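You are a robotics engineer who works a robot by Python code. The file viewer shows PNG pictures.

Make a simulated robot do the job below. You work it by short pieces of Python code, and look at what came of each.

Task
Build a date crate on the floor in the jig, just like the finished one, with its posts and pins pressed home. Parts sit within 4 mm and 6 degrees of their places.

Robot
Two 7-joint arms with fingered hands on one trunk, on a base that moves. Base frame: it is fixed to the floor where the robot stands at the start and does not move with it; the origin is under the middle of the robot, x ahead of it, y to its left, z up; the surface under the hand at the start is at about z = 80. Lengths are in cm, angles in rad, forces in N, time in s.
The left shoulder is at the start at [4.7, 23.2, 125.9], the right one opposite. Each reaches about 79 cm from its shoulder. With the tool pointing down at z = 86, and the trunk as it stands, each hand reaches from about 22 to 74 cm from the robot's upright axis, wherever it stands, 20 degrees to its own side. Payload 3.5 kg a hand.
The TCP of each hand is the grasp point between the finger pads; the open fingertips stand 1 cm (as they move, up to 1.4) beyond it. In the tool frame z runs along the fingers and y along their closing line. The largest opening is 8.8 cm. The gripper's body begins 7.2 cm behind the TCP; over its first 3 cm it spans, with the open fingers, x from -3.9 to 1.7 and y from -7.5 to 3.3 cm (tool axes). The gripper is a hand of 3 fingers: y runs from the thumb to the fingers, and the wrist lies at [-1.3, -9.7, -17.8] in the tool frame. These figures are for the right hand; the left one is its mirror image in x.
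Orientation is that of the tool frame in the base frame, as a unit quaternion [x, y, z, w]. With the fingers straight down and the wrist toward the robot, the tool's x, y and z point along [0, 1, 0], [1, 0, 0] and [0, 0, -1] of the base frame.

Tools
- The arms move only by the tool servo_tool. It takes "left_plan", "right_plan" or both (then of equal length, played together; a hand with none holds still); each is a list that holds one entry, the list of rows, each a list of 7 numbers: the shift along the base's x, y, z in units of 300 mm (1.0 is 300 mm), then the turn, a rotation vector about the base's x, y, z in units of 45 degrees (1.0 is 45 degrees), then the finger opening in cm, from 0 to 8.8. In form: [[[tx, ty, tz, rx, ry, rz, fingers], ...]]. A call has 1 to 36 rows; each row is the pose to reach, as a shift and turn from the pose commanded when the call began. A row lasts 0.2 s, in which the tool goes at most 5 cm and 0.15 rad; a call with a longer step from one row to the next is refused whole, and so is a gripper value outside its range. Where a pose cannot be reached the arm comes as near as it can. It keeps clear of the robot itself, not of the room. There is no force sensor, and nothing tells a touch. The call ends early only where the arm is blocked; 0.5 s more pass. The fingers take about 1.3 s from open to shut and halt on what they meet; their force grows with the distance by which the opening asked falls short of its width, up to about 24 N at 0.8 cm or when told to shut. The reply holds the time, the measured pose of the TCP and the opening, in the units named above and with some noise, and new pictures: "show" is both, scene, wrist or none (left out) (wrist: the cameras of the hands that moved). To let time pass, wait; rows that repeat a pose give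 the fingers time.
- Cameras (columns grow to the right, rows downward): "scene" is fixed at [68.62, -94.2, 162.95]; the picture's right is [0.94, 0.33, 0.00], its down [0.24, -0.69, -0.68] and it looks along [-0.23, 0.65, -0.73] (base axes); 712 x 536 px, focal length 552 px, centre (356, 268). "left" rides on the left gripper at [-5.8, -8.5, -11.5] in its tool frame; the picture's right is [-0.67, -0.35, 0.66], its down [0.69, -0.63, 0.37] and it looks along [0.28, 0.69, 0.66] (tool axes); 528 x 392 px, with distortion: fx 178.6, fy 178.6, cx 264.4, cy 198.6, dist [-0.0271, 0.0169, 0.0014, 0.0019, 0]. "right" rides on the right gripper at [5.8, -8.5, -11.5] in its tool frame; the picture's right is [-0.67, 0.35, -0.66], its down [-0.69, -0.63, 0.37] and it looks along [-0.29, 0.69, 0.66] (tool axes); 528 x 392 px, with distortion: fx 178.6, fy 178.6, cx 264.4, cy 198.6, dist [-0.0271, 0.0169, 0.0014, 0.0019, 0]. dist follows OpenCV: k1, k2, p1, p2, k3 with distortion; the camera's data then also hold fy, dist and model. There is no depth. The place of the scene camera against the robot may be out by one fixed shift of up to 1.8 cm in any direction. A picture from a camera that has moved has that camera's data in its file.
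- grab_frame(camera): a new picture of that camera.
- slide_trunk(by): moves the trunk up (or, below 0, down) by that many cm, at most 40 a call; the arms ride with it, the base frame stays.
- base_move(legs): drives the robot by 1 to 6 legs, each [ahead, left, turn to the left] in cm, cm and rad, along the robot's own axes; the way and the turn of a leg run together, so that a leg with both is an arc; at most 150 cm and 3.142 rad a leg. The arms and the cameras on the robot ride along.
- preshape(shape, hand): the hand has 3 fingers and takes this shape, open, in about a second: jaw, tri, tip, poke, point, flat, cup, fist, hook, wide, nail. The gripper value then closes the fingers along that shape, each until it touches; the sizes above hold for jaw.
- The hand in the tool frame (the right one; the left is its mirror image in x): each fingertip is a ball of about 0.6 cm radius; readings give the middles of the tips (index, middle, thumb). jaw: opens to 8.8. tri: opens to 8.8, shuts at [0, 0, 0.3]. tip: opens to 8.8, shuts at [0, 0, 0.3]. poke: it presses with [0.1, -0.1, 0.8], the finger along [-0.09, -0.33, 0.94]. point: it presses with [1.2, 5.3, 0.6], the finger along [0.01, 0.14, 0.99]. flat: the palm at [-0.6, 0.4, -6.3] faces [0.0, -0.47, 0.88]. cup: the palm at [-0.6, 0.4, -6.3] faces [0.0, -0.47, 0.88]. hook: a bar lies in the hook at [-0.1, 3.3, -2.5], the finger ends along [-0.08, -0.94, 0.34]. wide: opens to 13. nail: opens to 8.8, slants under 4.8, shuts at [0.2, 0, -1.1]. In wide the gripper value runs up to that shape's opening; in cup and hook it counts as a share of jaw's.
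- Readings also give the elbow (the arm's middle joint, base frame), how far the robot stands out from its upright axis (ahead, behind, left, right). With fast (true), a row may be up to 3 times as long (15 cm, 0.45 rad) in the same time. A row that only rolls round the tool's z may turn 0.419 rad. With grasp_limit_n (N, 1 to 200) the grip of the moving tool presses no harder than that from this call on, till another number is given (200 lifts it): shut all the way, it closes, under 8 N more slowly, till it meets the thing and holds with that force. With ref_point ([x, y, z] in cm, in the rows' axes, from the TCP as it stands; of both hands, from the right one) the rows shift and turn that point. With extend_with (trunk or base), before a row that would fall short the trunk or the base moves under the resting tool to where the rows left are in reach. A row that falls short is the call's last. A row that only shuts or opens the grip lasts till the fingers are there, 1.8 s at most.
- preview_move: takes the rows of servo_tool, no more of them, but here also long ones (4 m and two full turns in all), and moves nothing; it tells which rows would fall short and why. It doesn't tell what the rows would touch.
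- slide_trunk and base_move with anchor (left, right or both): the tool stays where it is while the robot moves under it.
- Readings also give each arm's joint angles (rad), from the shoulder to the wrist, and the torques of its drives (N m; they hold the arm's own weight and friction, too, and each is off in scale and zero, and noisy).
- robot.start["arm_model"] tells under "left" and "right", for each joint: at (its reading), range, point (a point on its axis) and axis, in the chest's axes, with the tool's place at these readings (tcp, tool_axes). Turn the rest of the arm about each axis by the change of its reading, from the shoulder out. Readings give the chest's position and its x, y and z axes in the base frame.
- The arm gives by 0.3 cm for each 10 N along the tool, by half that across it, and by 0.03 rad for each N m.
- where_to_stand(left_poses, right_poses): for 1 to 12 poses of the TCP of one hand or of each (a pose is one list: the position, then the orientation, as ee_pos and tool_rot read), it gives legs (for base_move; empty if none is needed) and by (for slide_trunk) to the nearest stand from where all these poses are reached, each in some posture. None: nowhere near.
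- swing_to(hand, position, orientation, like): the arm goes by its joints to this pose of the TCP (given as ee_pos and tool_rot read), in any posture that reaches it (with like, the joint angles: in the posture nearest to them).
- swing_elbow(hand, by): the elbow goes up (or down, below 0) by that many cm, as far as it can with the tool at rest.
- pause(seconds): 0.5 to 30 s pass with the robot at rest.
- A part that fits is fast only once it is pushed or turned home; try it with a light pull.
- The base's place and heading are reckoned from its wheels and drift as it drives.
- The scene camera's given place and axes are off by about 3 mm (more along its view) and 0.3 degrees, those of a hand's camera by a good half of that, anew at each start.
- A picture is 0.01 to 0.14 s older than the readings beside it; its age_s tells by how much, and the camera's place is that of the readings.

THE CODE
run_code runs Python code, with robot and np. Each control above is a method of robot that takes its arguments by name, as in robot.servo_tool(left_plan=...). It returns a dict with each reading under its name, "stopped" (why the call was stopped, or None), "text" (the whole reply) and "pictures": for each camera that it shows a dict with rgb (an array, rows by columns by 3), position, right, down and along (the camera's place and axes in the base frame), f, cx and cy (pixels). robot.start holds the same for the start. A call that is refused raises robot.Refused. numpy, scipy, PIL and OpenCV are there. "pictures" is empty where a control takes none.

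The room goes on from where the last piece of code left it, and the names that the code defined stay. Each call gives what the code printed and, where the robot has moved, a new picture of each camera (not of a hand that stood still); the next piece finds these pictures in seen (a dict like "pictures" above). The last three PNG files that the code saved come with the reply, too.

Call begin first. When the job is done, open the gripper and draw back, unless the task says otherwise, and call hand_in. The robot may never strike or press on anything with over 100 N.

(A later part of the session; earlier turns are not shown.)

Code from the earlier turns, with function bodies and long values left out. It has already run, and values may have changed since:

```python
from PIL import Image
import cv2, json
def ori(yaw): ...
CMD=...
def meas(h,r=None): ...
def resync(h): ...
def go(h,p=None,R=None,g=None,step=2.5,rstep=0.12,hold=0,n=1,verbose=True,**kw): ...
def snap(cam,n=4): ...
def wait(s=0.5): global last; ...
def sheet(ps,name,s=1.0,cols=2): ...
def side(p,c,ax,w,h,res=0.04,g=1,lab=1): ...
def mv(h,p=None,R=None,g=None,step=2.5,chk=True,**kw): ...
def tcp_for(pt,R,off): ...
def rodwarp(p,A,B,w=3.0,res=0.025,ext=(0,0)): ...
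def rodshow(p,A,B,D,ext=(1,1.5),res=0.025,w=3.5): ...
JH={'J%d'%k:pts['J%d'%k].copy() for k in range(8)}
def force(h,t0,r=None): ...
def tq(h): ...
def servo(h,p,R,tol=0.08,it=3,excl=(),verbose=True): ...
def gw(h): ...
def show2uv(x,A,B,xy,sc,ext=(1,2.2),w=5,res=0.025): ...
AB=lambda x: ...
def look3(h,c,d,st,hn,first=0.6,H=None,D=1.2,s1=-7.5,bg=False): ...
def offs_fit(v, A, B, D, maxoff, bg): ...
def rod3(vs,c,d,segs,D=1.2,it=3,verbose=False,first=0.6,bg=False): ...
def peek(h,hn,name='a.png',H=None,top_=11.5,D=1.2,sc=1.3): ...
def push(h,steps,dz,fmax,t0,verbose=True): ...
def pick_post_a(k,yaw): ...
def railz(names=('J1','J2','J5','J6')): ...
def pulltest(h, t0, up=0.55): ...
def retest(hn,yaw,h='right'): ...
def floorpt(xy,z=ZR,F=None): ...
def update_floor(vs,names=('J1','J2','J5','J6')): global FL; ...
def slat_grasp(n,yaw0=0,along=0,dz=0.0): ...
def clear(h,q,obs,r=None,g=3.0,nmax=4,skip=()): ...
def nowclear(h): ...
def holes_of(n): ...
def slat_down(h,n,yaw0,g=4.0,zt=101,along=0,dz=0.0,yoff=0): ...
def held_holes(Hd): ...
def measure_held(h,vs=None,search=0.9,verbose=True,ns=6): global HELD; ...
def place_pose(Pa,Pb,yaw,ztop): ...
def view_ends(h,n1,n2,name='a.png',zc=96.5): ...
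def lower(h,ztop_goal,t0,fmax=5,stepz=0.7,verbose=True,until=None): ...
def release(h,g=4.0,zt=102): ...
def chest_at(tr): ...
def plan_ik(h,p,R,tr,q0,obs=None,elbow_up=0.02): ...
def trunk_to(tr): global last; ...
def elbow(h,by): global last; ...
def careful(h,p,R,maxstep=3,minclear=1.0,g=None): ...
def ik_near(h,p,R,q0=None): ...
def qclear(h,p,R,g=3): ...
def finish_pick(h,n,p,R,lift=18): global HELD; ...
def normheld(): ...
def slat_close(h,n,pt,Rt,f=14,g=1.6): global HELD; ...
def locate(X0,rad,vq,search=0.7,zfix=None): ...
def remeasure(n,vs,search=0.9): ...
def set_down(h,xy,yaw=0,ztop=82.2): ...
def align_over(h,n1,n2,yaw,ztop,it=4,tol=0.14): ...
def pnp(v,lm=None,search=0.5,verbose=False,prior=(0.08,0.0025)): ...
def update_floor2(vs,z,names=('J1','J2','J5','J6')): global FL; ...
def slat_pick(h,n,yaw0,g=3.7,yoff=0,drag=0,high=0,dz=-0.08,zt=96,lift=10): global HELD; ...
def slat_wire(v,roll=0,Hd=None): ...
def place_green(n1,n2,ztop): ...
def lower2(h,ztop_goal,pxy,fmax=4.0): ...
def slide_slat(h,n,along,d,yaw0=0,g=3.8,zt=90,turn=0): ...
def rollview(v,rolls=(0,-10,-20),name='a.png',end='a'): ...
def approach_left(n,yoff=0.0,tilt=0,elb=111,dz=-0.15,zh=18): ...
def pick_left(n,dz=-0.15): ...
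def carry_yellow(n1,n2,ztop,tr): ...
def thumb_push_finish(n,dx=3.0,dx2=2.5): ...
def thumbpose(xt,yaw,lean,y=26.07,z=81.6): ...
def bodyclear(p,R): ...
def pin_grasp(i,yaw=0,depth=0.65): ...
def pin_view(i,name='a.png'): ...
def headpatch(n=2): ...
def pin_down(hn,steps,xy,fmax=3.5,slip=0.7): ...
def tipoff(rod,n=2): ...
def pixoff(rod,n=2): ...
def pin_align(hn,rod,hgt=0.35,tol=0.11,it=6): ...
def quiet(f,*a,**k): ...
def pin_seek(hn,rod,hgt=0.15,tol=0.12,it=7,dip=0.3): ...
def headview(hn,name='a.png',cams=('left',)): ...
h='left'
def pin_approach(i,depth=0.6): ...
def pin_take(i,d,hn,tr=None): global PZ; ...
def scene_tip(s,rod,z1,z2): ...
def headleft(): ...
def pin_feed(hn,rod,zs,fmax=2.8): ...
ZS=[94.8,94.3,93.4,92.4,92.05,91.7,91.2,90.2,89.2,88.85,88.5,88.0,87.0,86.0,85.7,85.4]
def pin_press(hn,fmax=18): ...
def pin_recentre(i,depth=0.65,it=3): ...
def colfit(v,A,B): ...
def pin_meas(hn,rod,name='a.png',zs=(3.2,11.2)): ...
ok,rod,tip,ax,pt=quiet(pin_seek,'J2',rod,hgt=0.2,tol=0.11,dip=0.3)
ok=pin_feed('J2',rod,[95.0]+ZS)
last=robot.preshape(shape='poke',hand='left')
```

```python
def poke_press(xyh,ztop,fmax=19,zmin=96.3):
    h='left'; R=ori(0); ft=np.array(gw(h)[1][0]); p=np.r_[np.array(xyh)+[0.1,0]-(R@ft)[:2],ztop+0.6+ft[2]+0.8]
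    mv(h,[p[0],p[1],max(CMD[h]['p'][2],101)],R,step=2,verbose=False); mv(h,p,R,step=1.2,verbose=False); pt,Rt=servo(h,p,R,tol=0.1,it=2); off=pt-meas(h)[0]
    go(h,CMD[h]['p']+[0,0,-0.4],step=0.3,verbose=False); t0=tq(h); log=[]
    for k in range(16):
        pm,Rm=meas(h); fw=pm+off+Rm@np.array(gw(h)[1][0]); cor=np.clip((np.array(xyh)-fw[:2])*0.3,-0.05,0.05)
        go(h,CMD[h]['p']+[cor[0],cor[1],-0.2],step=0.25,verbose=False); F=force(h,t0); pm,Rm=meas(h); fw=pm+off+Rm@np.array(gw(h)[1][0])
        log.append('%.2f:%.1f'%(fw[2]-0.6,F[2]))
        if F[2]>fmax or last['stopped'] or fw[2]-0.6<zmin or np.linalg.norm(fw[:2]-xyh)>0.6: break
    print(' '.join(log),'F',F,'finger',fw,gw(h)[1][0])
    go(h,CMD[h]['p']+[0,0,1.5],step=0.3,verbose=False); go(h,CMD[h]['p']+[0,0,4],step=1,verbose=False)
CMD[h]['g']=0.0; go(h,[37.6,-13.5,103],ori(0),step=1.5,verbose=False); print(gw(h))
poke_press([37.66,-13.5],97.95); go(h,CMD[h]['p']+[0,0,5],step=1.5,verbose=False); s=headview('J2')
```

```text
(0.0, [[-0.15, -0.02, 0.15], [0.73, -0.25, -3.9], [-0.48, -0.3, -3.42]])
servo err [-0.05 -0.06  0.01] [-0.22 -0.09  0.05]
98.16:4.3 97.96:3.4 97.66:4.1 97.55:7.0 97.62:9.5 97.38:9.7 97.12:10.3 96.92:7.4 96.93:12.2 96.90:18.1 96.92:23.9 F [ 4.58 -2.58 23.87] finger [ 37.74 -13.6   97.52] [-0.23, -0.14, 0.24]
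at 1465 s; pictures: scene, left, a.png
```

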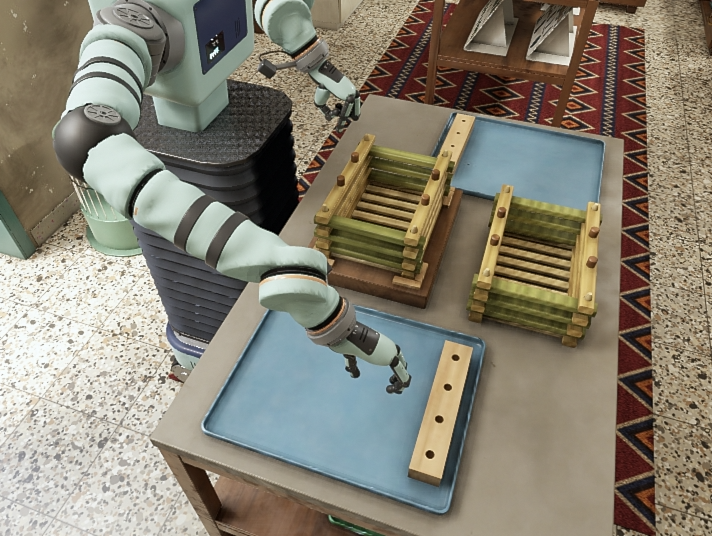

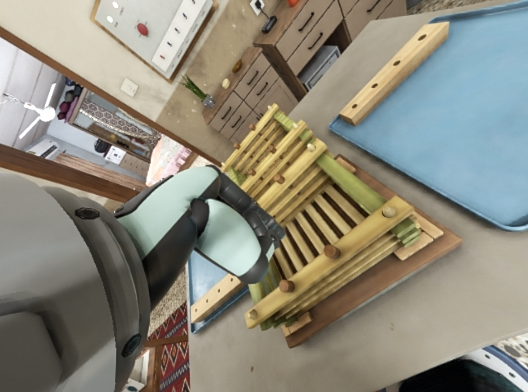

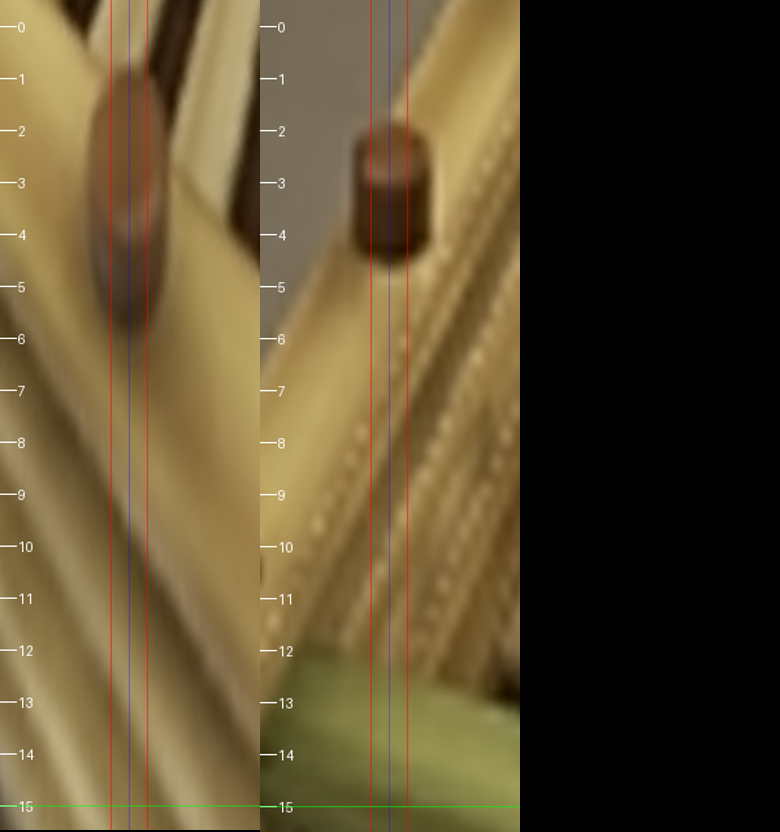

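```python
def headxy(g,views):
    g=np.array(g,float)
    for it in range(2):
        A=[];b=[]
        for x,q in views:
            x2=dict(x); 
            if x['cam']!='scene':
                pt,Rt,_=pnp(x); G=x['tcp']+x['R']@Rt.T@(np.r_[g,96.2]-pt)
            else: G=np.r_[g,96.2]
            I,X,U,V,pc=rodwarp(x,G+[0,0,0.3],G-[0,0,0.3],3.2,0.025); m=(I[...,0]/np.maximum(I[...,1],1)>1.3).mean(0); xs=(np.arange(len(m))-(len(m)-1)/2)*0.025
            sc=np.convolve(m,np.ones(60)/60,'same')-0.002*np.abs(xs); c=xs[np.argmax(sc)]; w=m*(np.abs(xs-c)<1.0); A.append(U[:2]); b.append((w*xs).sum()/w.sum())
        g=g+np.linalg.lstsq(np.array(A),np.array(b),rcond=None)[0]
    return g
s=snap('scene',10); v=snap(h,5); HX={}
for n,g in(('J1',(37.6,-5.45)),('J2',(37.65,-13.46)),('J5',(54.45,-5.55)),('J6',(54.55,-13.5))):
    HX[n]=headxy(g,[(s,None),(v,None)]); print(n,HX[n])
poke_press(HX['J1'],96.9)
```

```text
J1 [37.7  -5.44]
J2 [ 37.61 -13.4 ]
code202:11: RuntimeWarning: invalid value encountered in scalar divide
  sc=np.convolve(m,np.ones(60)/60,'same')-0.002*np.abs(xs); c=xs[np.argmax(sc)]; w=m*(np.abs(xs-c)<1.0); A.append(U[:2]); b.append((w*xs).sum()/w.sum())
Traceback (most recent call last):
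  File "code202", line 16, in <module>
    HX[n]=headxy(g,[(s,None),(v,None)]); print(n,HX[n])
          ~~~~~~^^^^^^^^^^^^^^^^^^^^^^^
  File "code202", line 10, in headxy
    I,X,U,V,pc=rodwarp(x,G+[0,0,0.3],G-[0,0,0.3],3.2,0.025); m=(I[...,0]/np.maximum(I[...,1],1)>1.3).mean(0); xs=(np.arange(len(m))-(len(m)-1)/2)*0.025
               ~~~~~~~^^^^^^^^^^^^^^^^^^^^^^^^^^^^^^^^^^^^^
  File "code24", line 5, in rodwarp
    I,X,_=warp(pc,M,U,V,w,np.linalg.norm(B-A),res); return I,X,U,V,pc
          ~~~~^^^^^^^^^^^^^^^^^^^^^^^^^^^^^^^^^^^^
  File "code12", line 6, in warp
    a=(np.arange(int(w/res))-(int(w/res)-1)/2)*res; b=(np.arange(int(h/res))-(int(h/res)-1)/2)*res
                                                                 ~~~^^^^^^^
ValueError: cannot convert float NaN to integer
at 1465 s; pictures: none, as the robot has not moved
```

```python
poke_press(HX['J1'],96.9)
mv(h,[52,-9,106],ori(0),step=2.5,verbose=False); trunk_to(-20); mv(h,[54,-9,106],ori(0),verbose=False)
s=snap('scene',10); v=snap(h,5)
for n,g in(('J5',(54.45,-5.55)),('J6',(54.55,-13.5))):
    try: HX[n]=headxy(g,[(s,None),(v,None)]); print(n,HX[n])
    except Exception as e: print(n,e)
```

```text
servo err [-0.03 -0.05  0.2 ] [-0.   -0.11 -0.16]
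97.30:1.9 97.07:0.3 97.07:7.7 96.86:9.8 96.87:18.5 96.87:21.0 F [-0.09  0.19 20.99] finger [37.61 -5.64 97.47] [-0.24, -0.18, 0.26]
trunk [-20.0, 25.4] [2.47, -0.25, 112.98]
J5 [54.41 -5.72]
J6 [ 54.36 -13.61]
at 1481 s; pictures: scene, left
```

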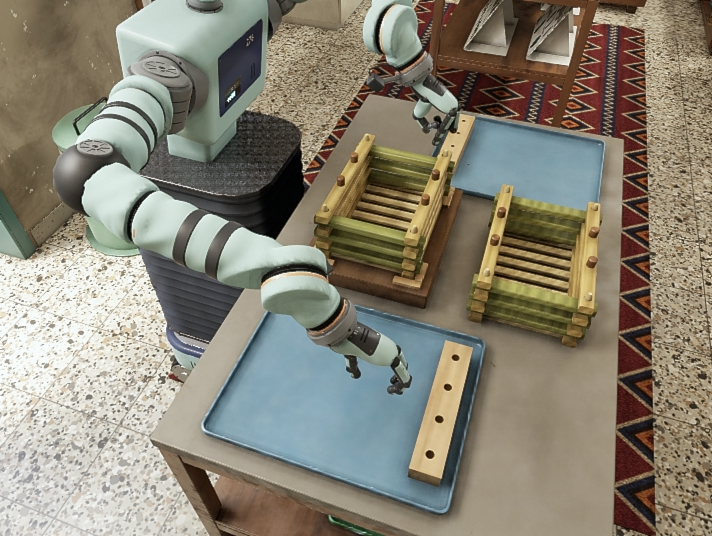

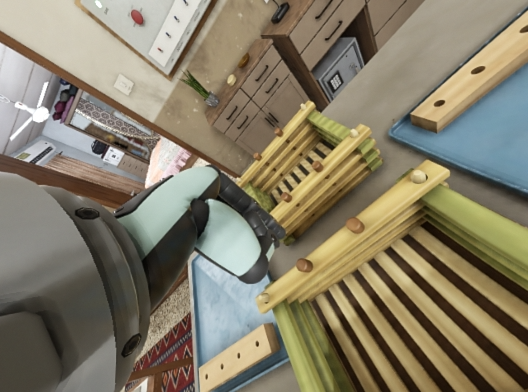

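```python
poke_press(HX['J6'],96.9); poke_press(HX['J5'],96.9)
go(h,CMD[h]['p']+[0,0,5],step=1.5,verbose=False)
last=robot.preshape(shape='tri',hand='left'); resync(h); CMD[h]['g']=8.8; go(h,g=3.0,verbose=False); print(gw(h))
```

```text
servo err [ 0.03 -0.07  0.02] [ 0.46 -0.19 -0.46]
97.21:1.8 96.97:1.5 97.03:7.3 97.03:8.5 96.97:12.5 96.91:17.9 96.90:21.1 F [-0.19 -0.79 21.15] finger [ 54.29 -13.6   97.5 ] [-0.2, -0.22, 0.26]
servo err [ 0.05 -0.02 -0.09] [-0.23  0.29  0.21]
96.92:1.3 96.93:2.1 96.94:6.3 96.86:9.9 96.90:14.3 96.88:17.8 96.88:21.5 F [ 1.57  2.28 21.5 ] finger [54.32 -5.65 97.48] [-0.15, -0.25, 0.23]
(2.97, [[-0.68, 2.11, 0.32], [0.72, 2.08, 0.28], [-0.04, -2.1, 0.13]])
at 1509 s; pictures: scene, left
```

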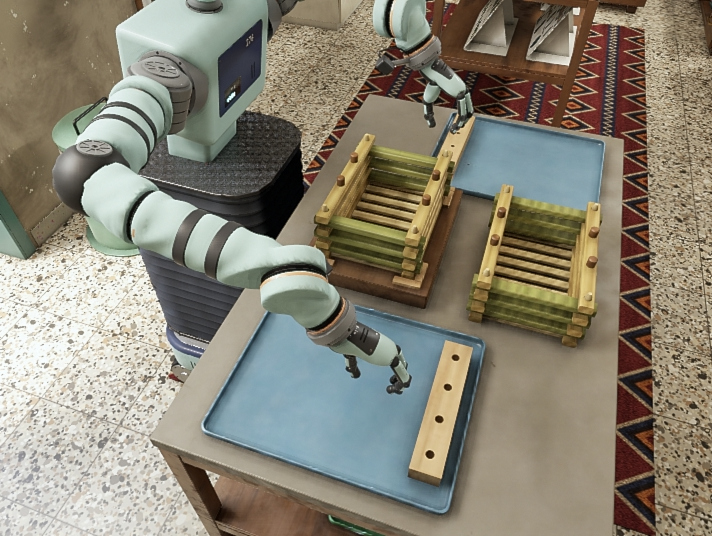

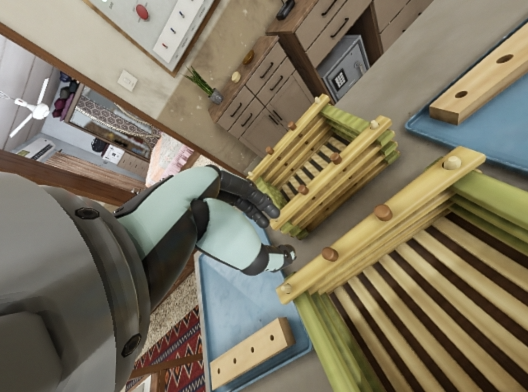

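```python
def patch_dz(s0,s1,P_,w=2.6,hh=3.0):
    I0=rodwarp(s0,P_+[0,0,hh/2],P_-[0,0,hh/2],w,0.05)[0].mean(2).astype(np.float32); I1=rodwarp(s1,P_+[0,0,hh/2+1],P_-[0,0,hh/2+1],w+0.6,0.05)[0].mean(2).astype(np.float32)
    r=cv2.matchTemplate(I1,I0,cv2.TM_CCOEFF_NORMED); j,i=np.unravel_index(np.argmax(r),r.shape); return round(-(j-(r.shape[0]-1)/2)*0.05,2)
def pin_pull(n,other):
    h='left'; R=ori(0); p=tcp_for(np.r_[HX[n],96.28],R,[0,0.08,0.28]); resync(h)
    mv(h,[p[0],p[1],max(CMD[h]['p'][2],100.5)],R,g=3.0,step=2,verbose=False); mv(h,p+[0,0,2.5],R,step=1.5,verbose=False); servo(h,p+[0,0,2.5],R,tol=0.1,it=2,verbose=False)
    go(h,CMD[h]['p']+[0,0,-2.5],step=0.6,hold=1,verbose=False); servo(h,p,R,tol=0.12,it=1,verbose=False)
    go(h,g=1.9,n=3,grasp_limit_n=5,verbose=False); go(h,g=0.7,verbose=False); wait(0.5); s0=snap('scene',8); z0=meas(h)[0][2]; t0=tq(h); g0=gw(h)[0]
    go(h,CMD[h]['p']+[0,0,0.45],step=0.15,hold=1,verbose=False); s1=snap('scene',8); F=force(h,t0); z1=meas(h)[0][2]
    print(n,'grip',g0,'hand rose %.2f'%(z1-z0),'F',F,'head',patch_dz(s0,s1,np.r_[HX[n],96.1],1.6,1.6),'other head',patch_dz(s0,s1,np.r_[HX[other],96.1]),'floor corner',patch_dz(s0,s1,np.array([HX[n][0],-23.7,87.0])))
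    ims=[rodshow(x,np.r_[HX[n],98.5],np.r_[HX[n],94],0.7,ext=(0.3,0.3),w=5) for x in(s0,s1)]
    go(h,CMD[h]['p']+[0,0,-0.45],step=0.15,hold=1,verbose=False); go(h,g=3.0,n=4,verbose=False); go(h,CMD[h]['p']+[0,0,4.2],step=0.8,verbose=False)
    return ims
ims=pin_pull('J5','J6')+pin_pull('J6','J5'); sheet(ims,'a.png',1.4,cols=4)
```

```text
J5 grip 1.0 hand rose 0.30 F [-1.77  1.35 -4.23] head 0.05 other head -0.0 floor corner -0.0
J6 grip 1.48 hand rose 0.47 F [-1.06  2.25 -2.6 ] head 0.05 other head 0.2 floor corner -0.0
at 1535 s; pictures: scene, left, a.png
```

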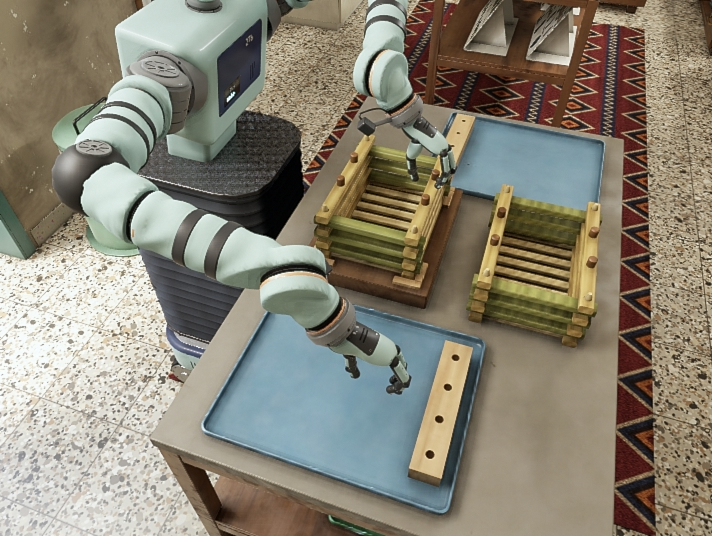

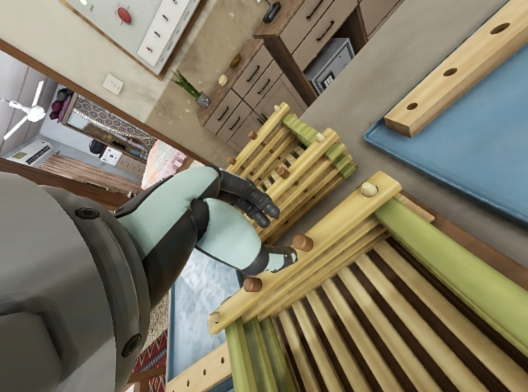

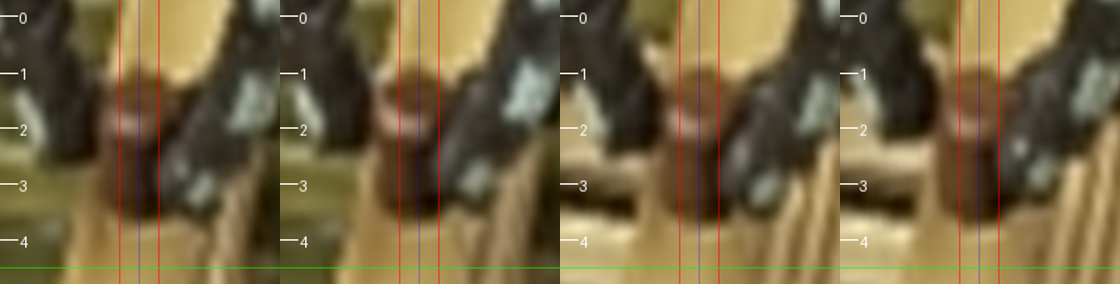

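```python
mv(h,[48,-9,105],ori(0),step=2,verbose=False); trunk_to(-28)
mv(h,[37.6,-6,105],ori(0),step=2,verbose=False); s=snap('scene',10); v=snap(h,5)
for n in('J1','J2'):
    try: HX[n]=headxy(HX[n],[(s,None),(v,None)]); print(n,HX[n])
    except Exception as e: print(n,e)
ims=pin_pull('J1','J2')+pin_pull('J2','J1'); sheet(ims,'a.png',1.4,cols=4)
```

```text
trunk [-28.0, 17.4] [-0.1, -0.18, 120.76]
J1 [37.57 -5.52]
J2 [ 37.63 -13.48]
J1 grip 1.31 hand rose 0.46 F [-0.53  1.06 -0.57] head 0.05 other head -0.0 floor corner -0.0
J2 grip 1.22 hand rose 0.40 F [ 1.4   0.55 -2.42] head 0.05 other head 0.25 floor corner -0.0
at 1566 s; pictures: scene, left, a.png
```

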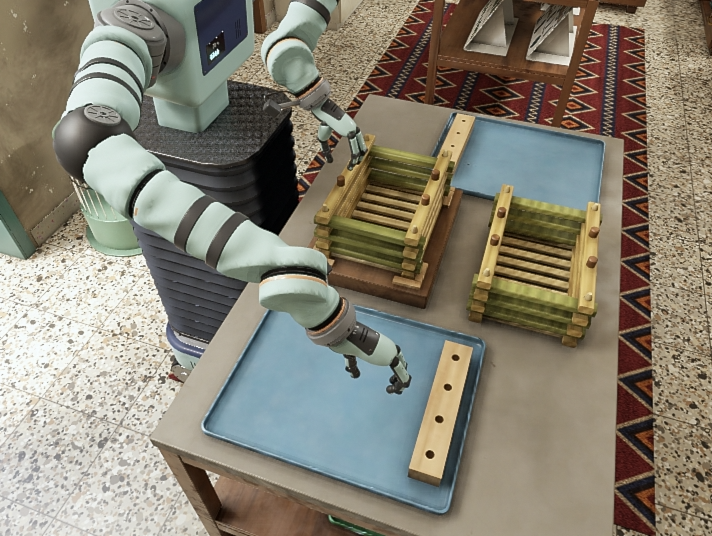

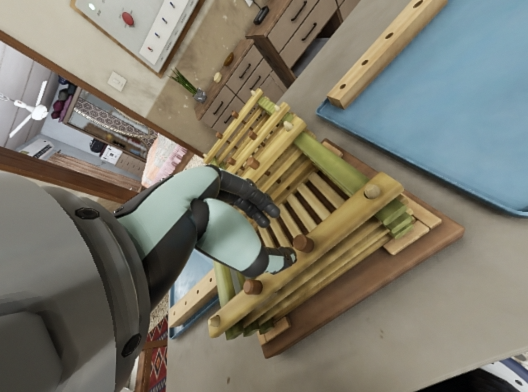

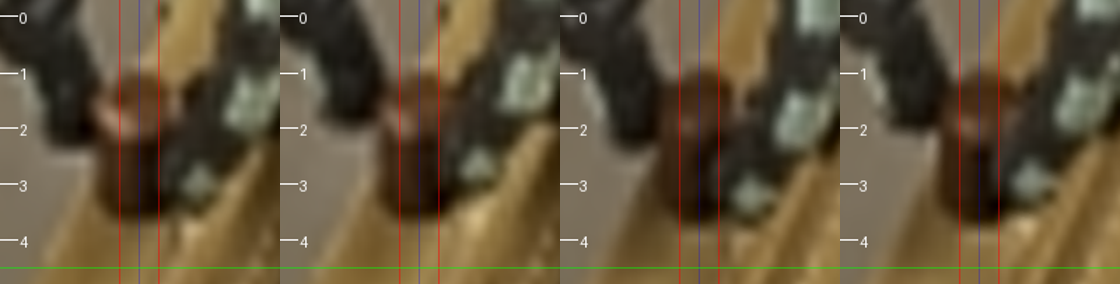

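```python
go('left',CMD['left']['p']+[0,0,7],step=2,verbose=False); mv('left',[40,6,110],ori(0),step=3,verbose=False)
mv('left',[46,22,104],ori(-75),g=8.8,grasp_limit_n=200,step=3,verbose=False); vl=snap('left',6)
resync('right'); mv('right',[54,-38,101],ori(60),g=8.8,step=3,verbose=False); vr=snap('right',6)
mv('right',[50,-56,104],ori(20),step=3,verbose=False)
s=snap('scene',12)
Image.fromarray(s['rgb'][120:360,290:620]).resize((1320,960),Image.LANCZOS).save('a.png')
Image.fromarray(np.hstack([vl['rgb'],vr['rgb']])).resize((1584,588),Image.LANCZOS).save('b.png')
```

```text
at 1576 s; pictures: scene, right, left, a.png, b.png
```

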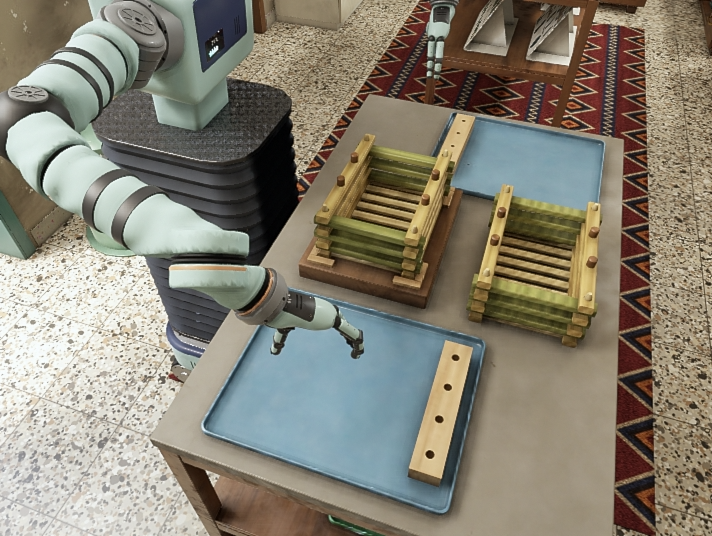

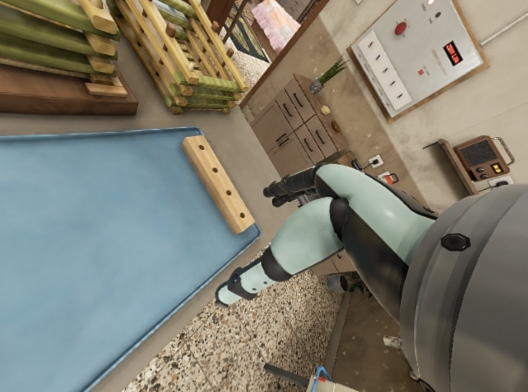

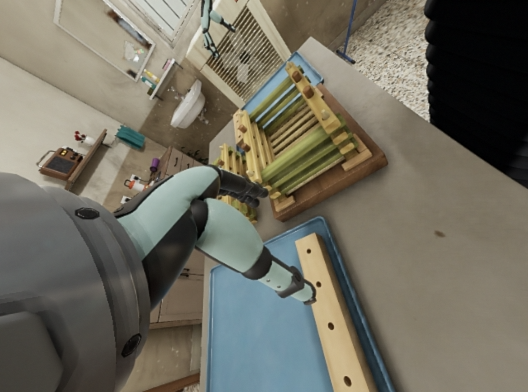

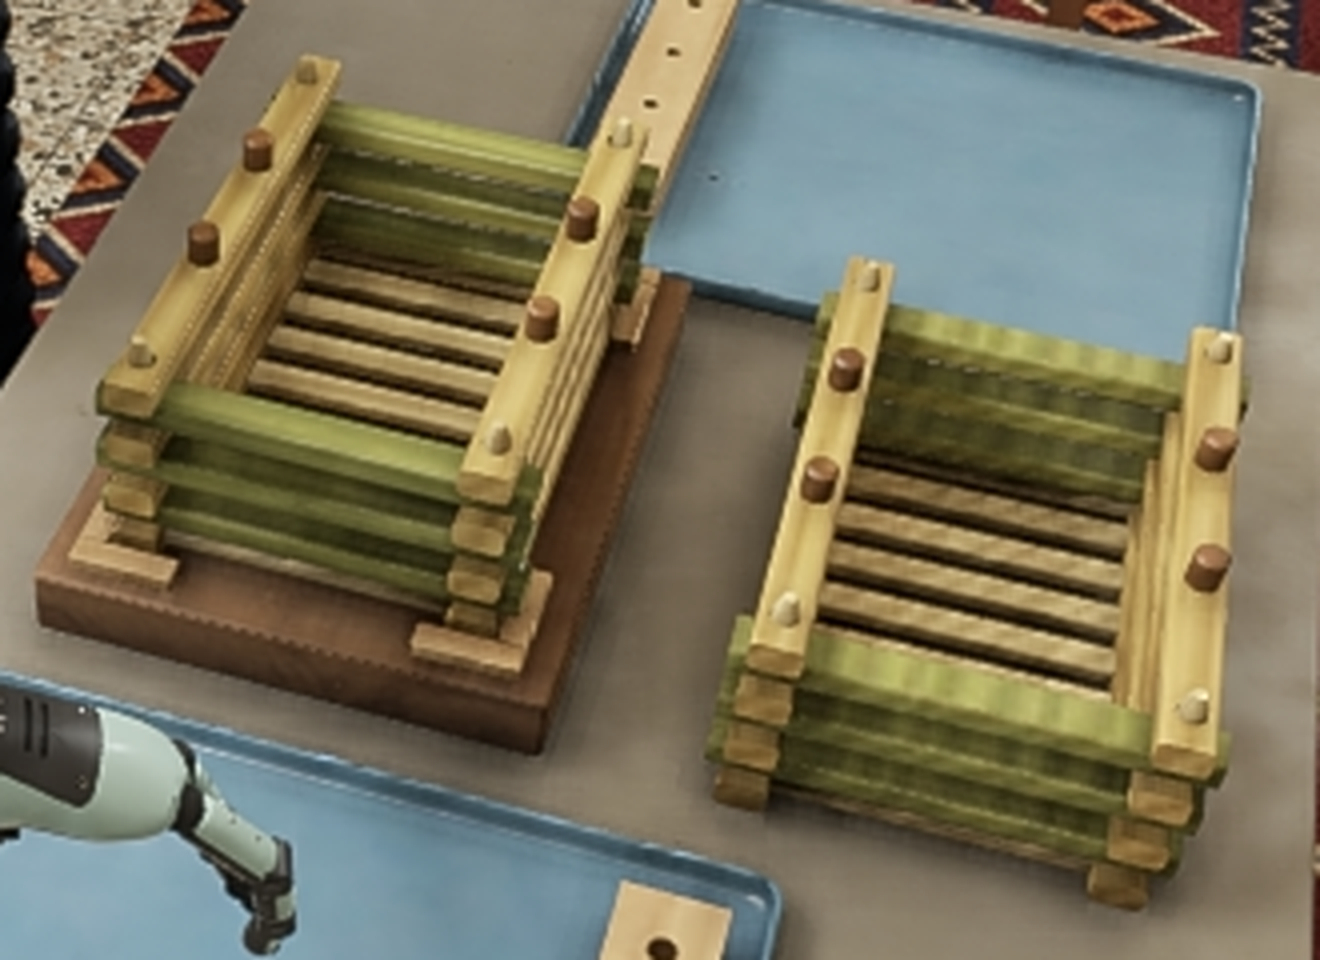

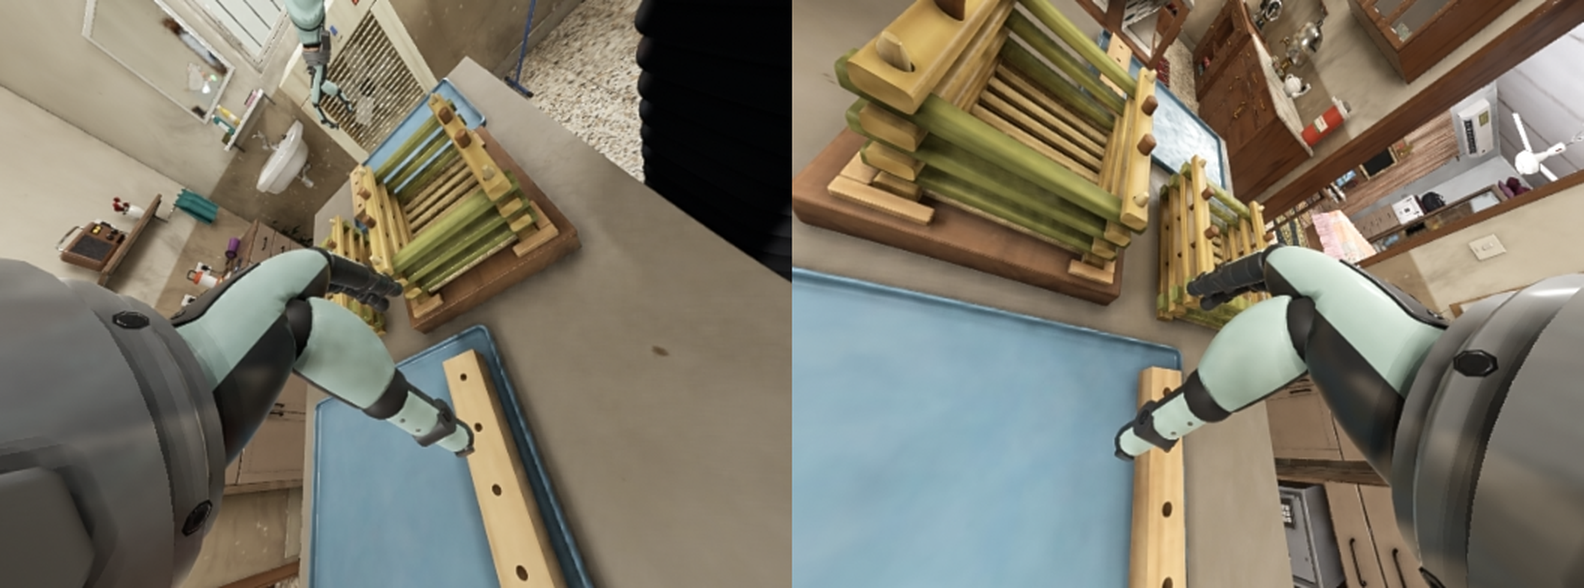

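```python
sheet([side(s,[46,-23.55,90.5],'x',25,15,res=0.035),side(vr,[46,-23.55,90.5],'x',25,15,res=0.035),side(vl,[46,4.45,90.5],'x',25,15,res=0.035),side(s,[76.6,-25.7,87],'x',25,15,res=0.035)],'a.png',1.0,cols=2)
print(HX,{k:JH[k][:2].round(2) for k in JH})
```

```text
{'J1': array([37.57, -5.52]), 'J2': array([ 37.63, -13.48]), 'J5': array([54.41, -5.72]), 'J6': array([ 54.36, -13.61])} {'J0': array([37.38,  2.29]), 'J1': array([37.41, -5.71]), 'J2': array([ 37.44, -13.71]), 'J3': array([ 37.46, -21.71]), 'J4': array([54.38,  2.34]), 'J5': array([54.41, -5.66]), 'J6': array([ 54.44, -13.66]), 'J7': array([ 54.46, -21.66])}
at 1576 s; pictures: a.png
```

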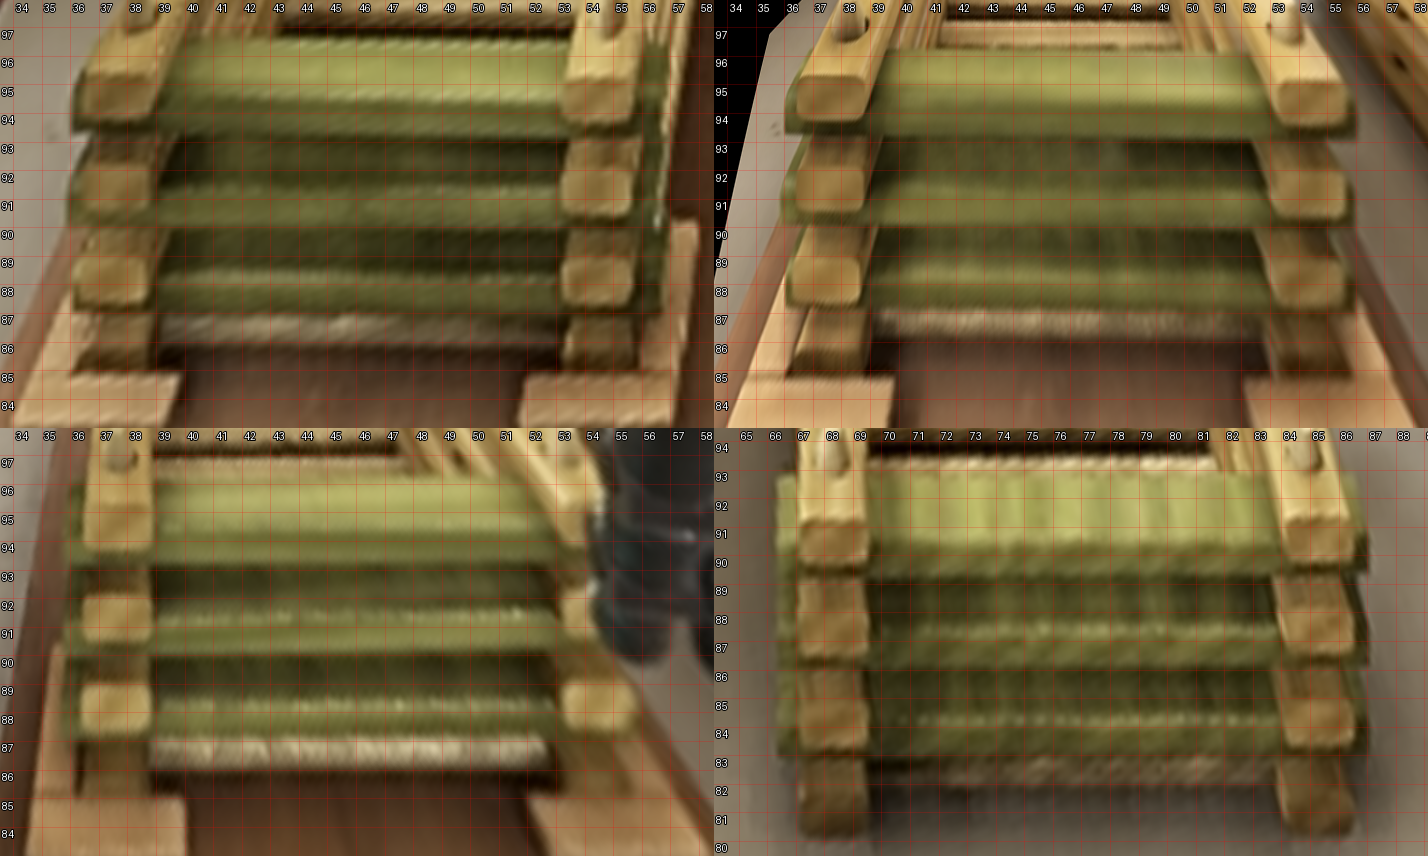

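```python
resync('left'); mv('left',[44,34,113],ori(-20),g=8.8,step=3.5)
resync('right'); mv('right',[46,-52,111],ori(20),g=8.8,step=3.5); wait(2.0)
s=snap('scene',10); Image.fromarray(s['rgb'][120:360,290:620]).resize((990,720),Image.LANCZOS).save('a.png')
```

```text
left at [ 44.06  34.13 112.97] err [ 0.06  0.13 -0.03] rot err deg [ 0.09  0.07 -0.11] grip 8.31 t 1579.0
right at [ 46.   -51.83 111.17] err [0.   0.17 0.17] rot err deg [-0.29 -0.22 -0.46] grip 8.31 t 1580.0
at 1582 s; pictures: scene, right, left, a.png
```

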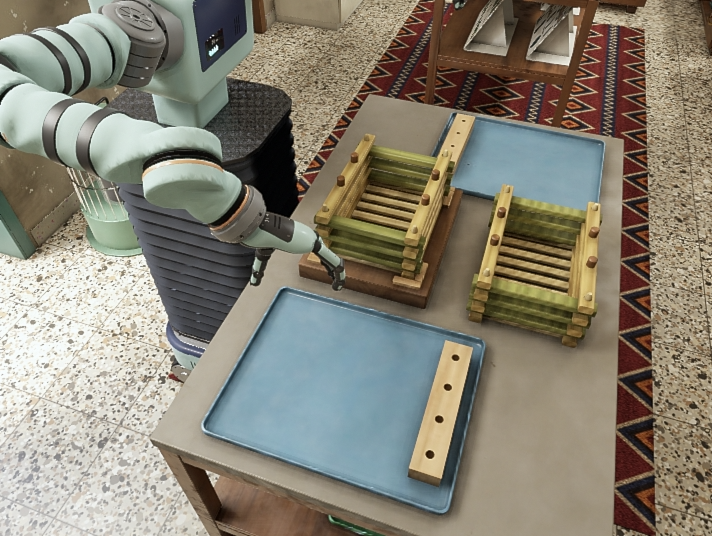

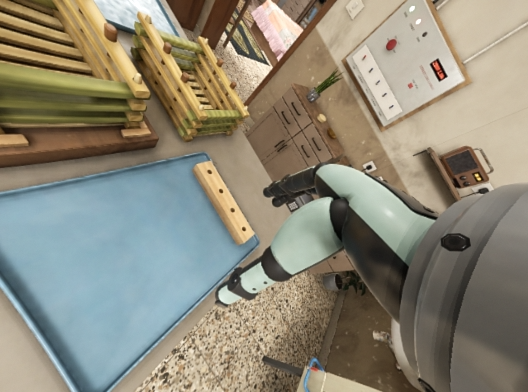

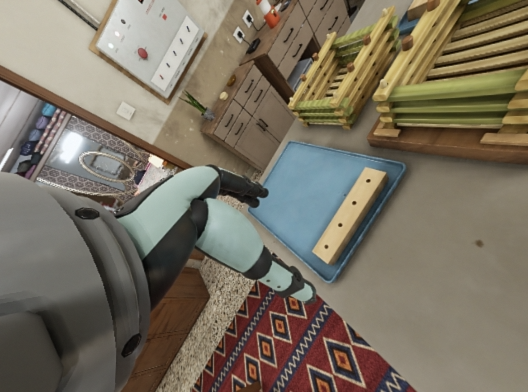

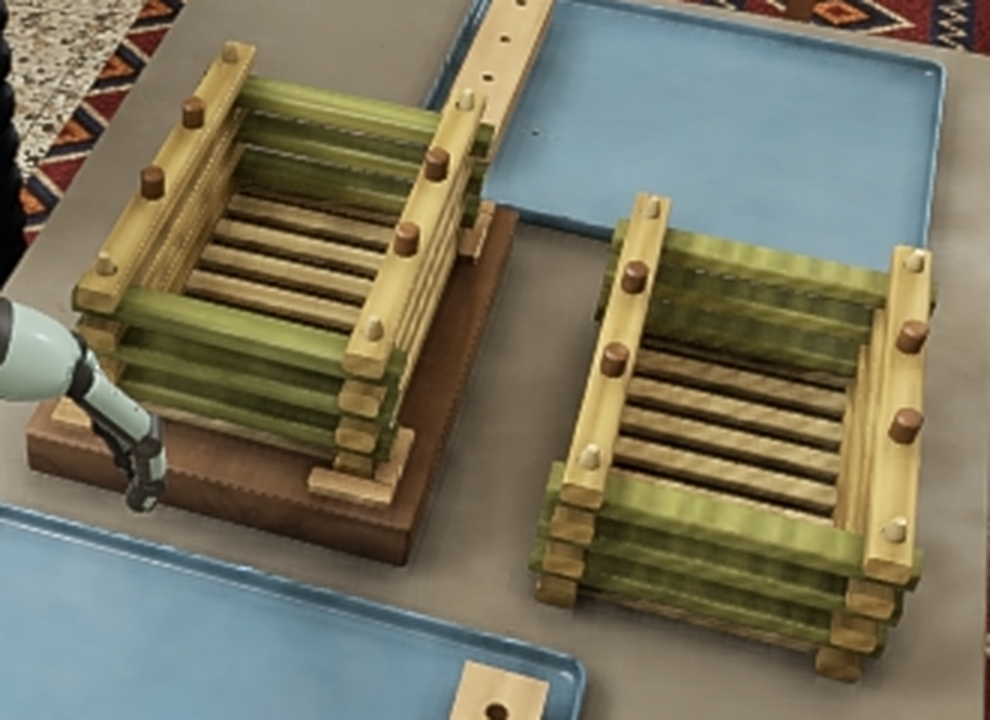

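Request:
hand_in()

```text
Handed in.
```

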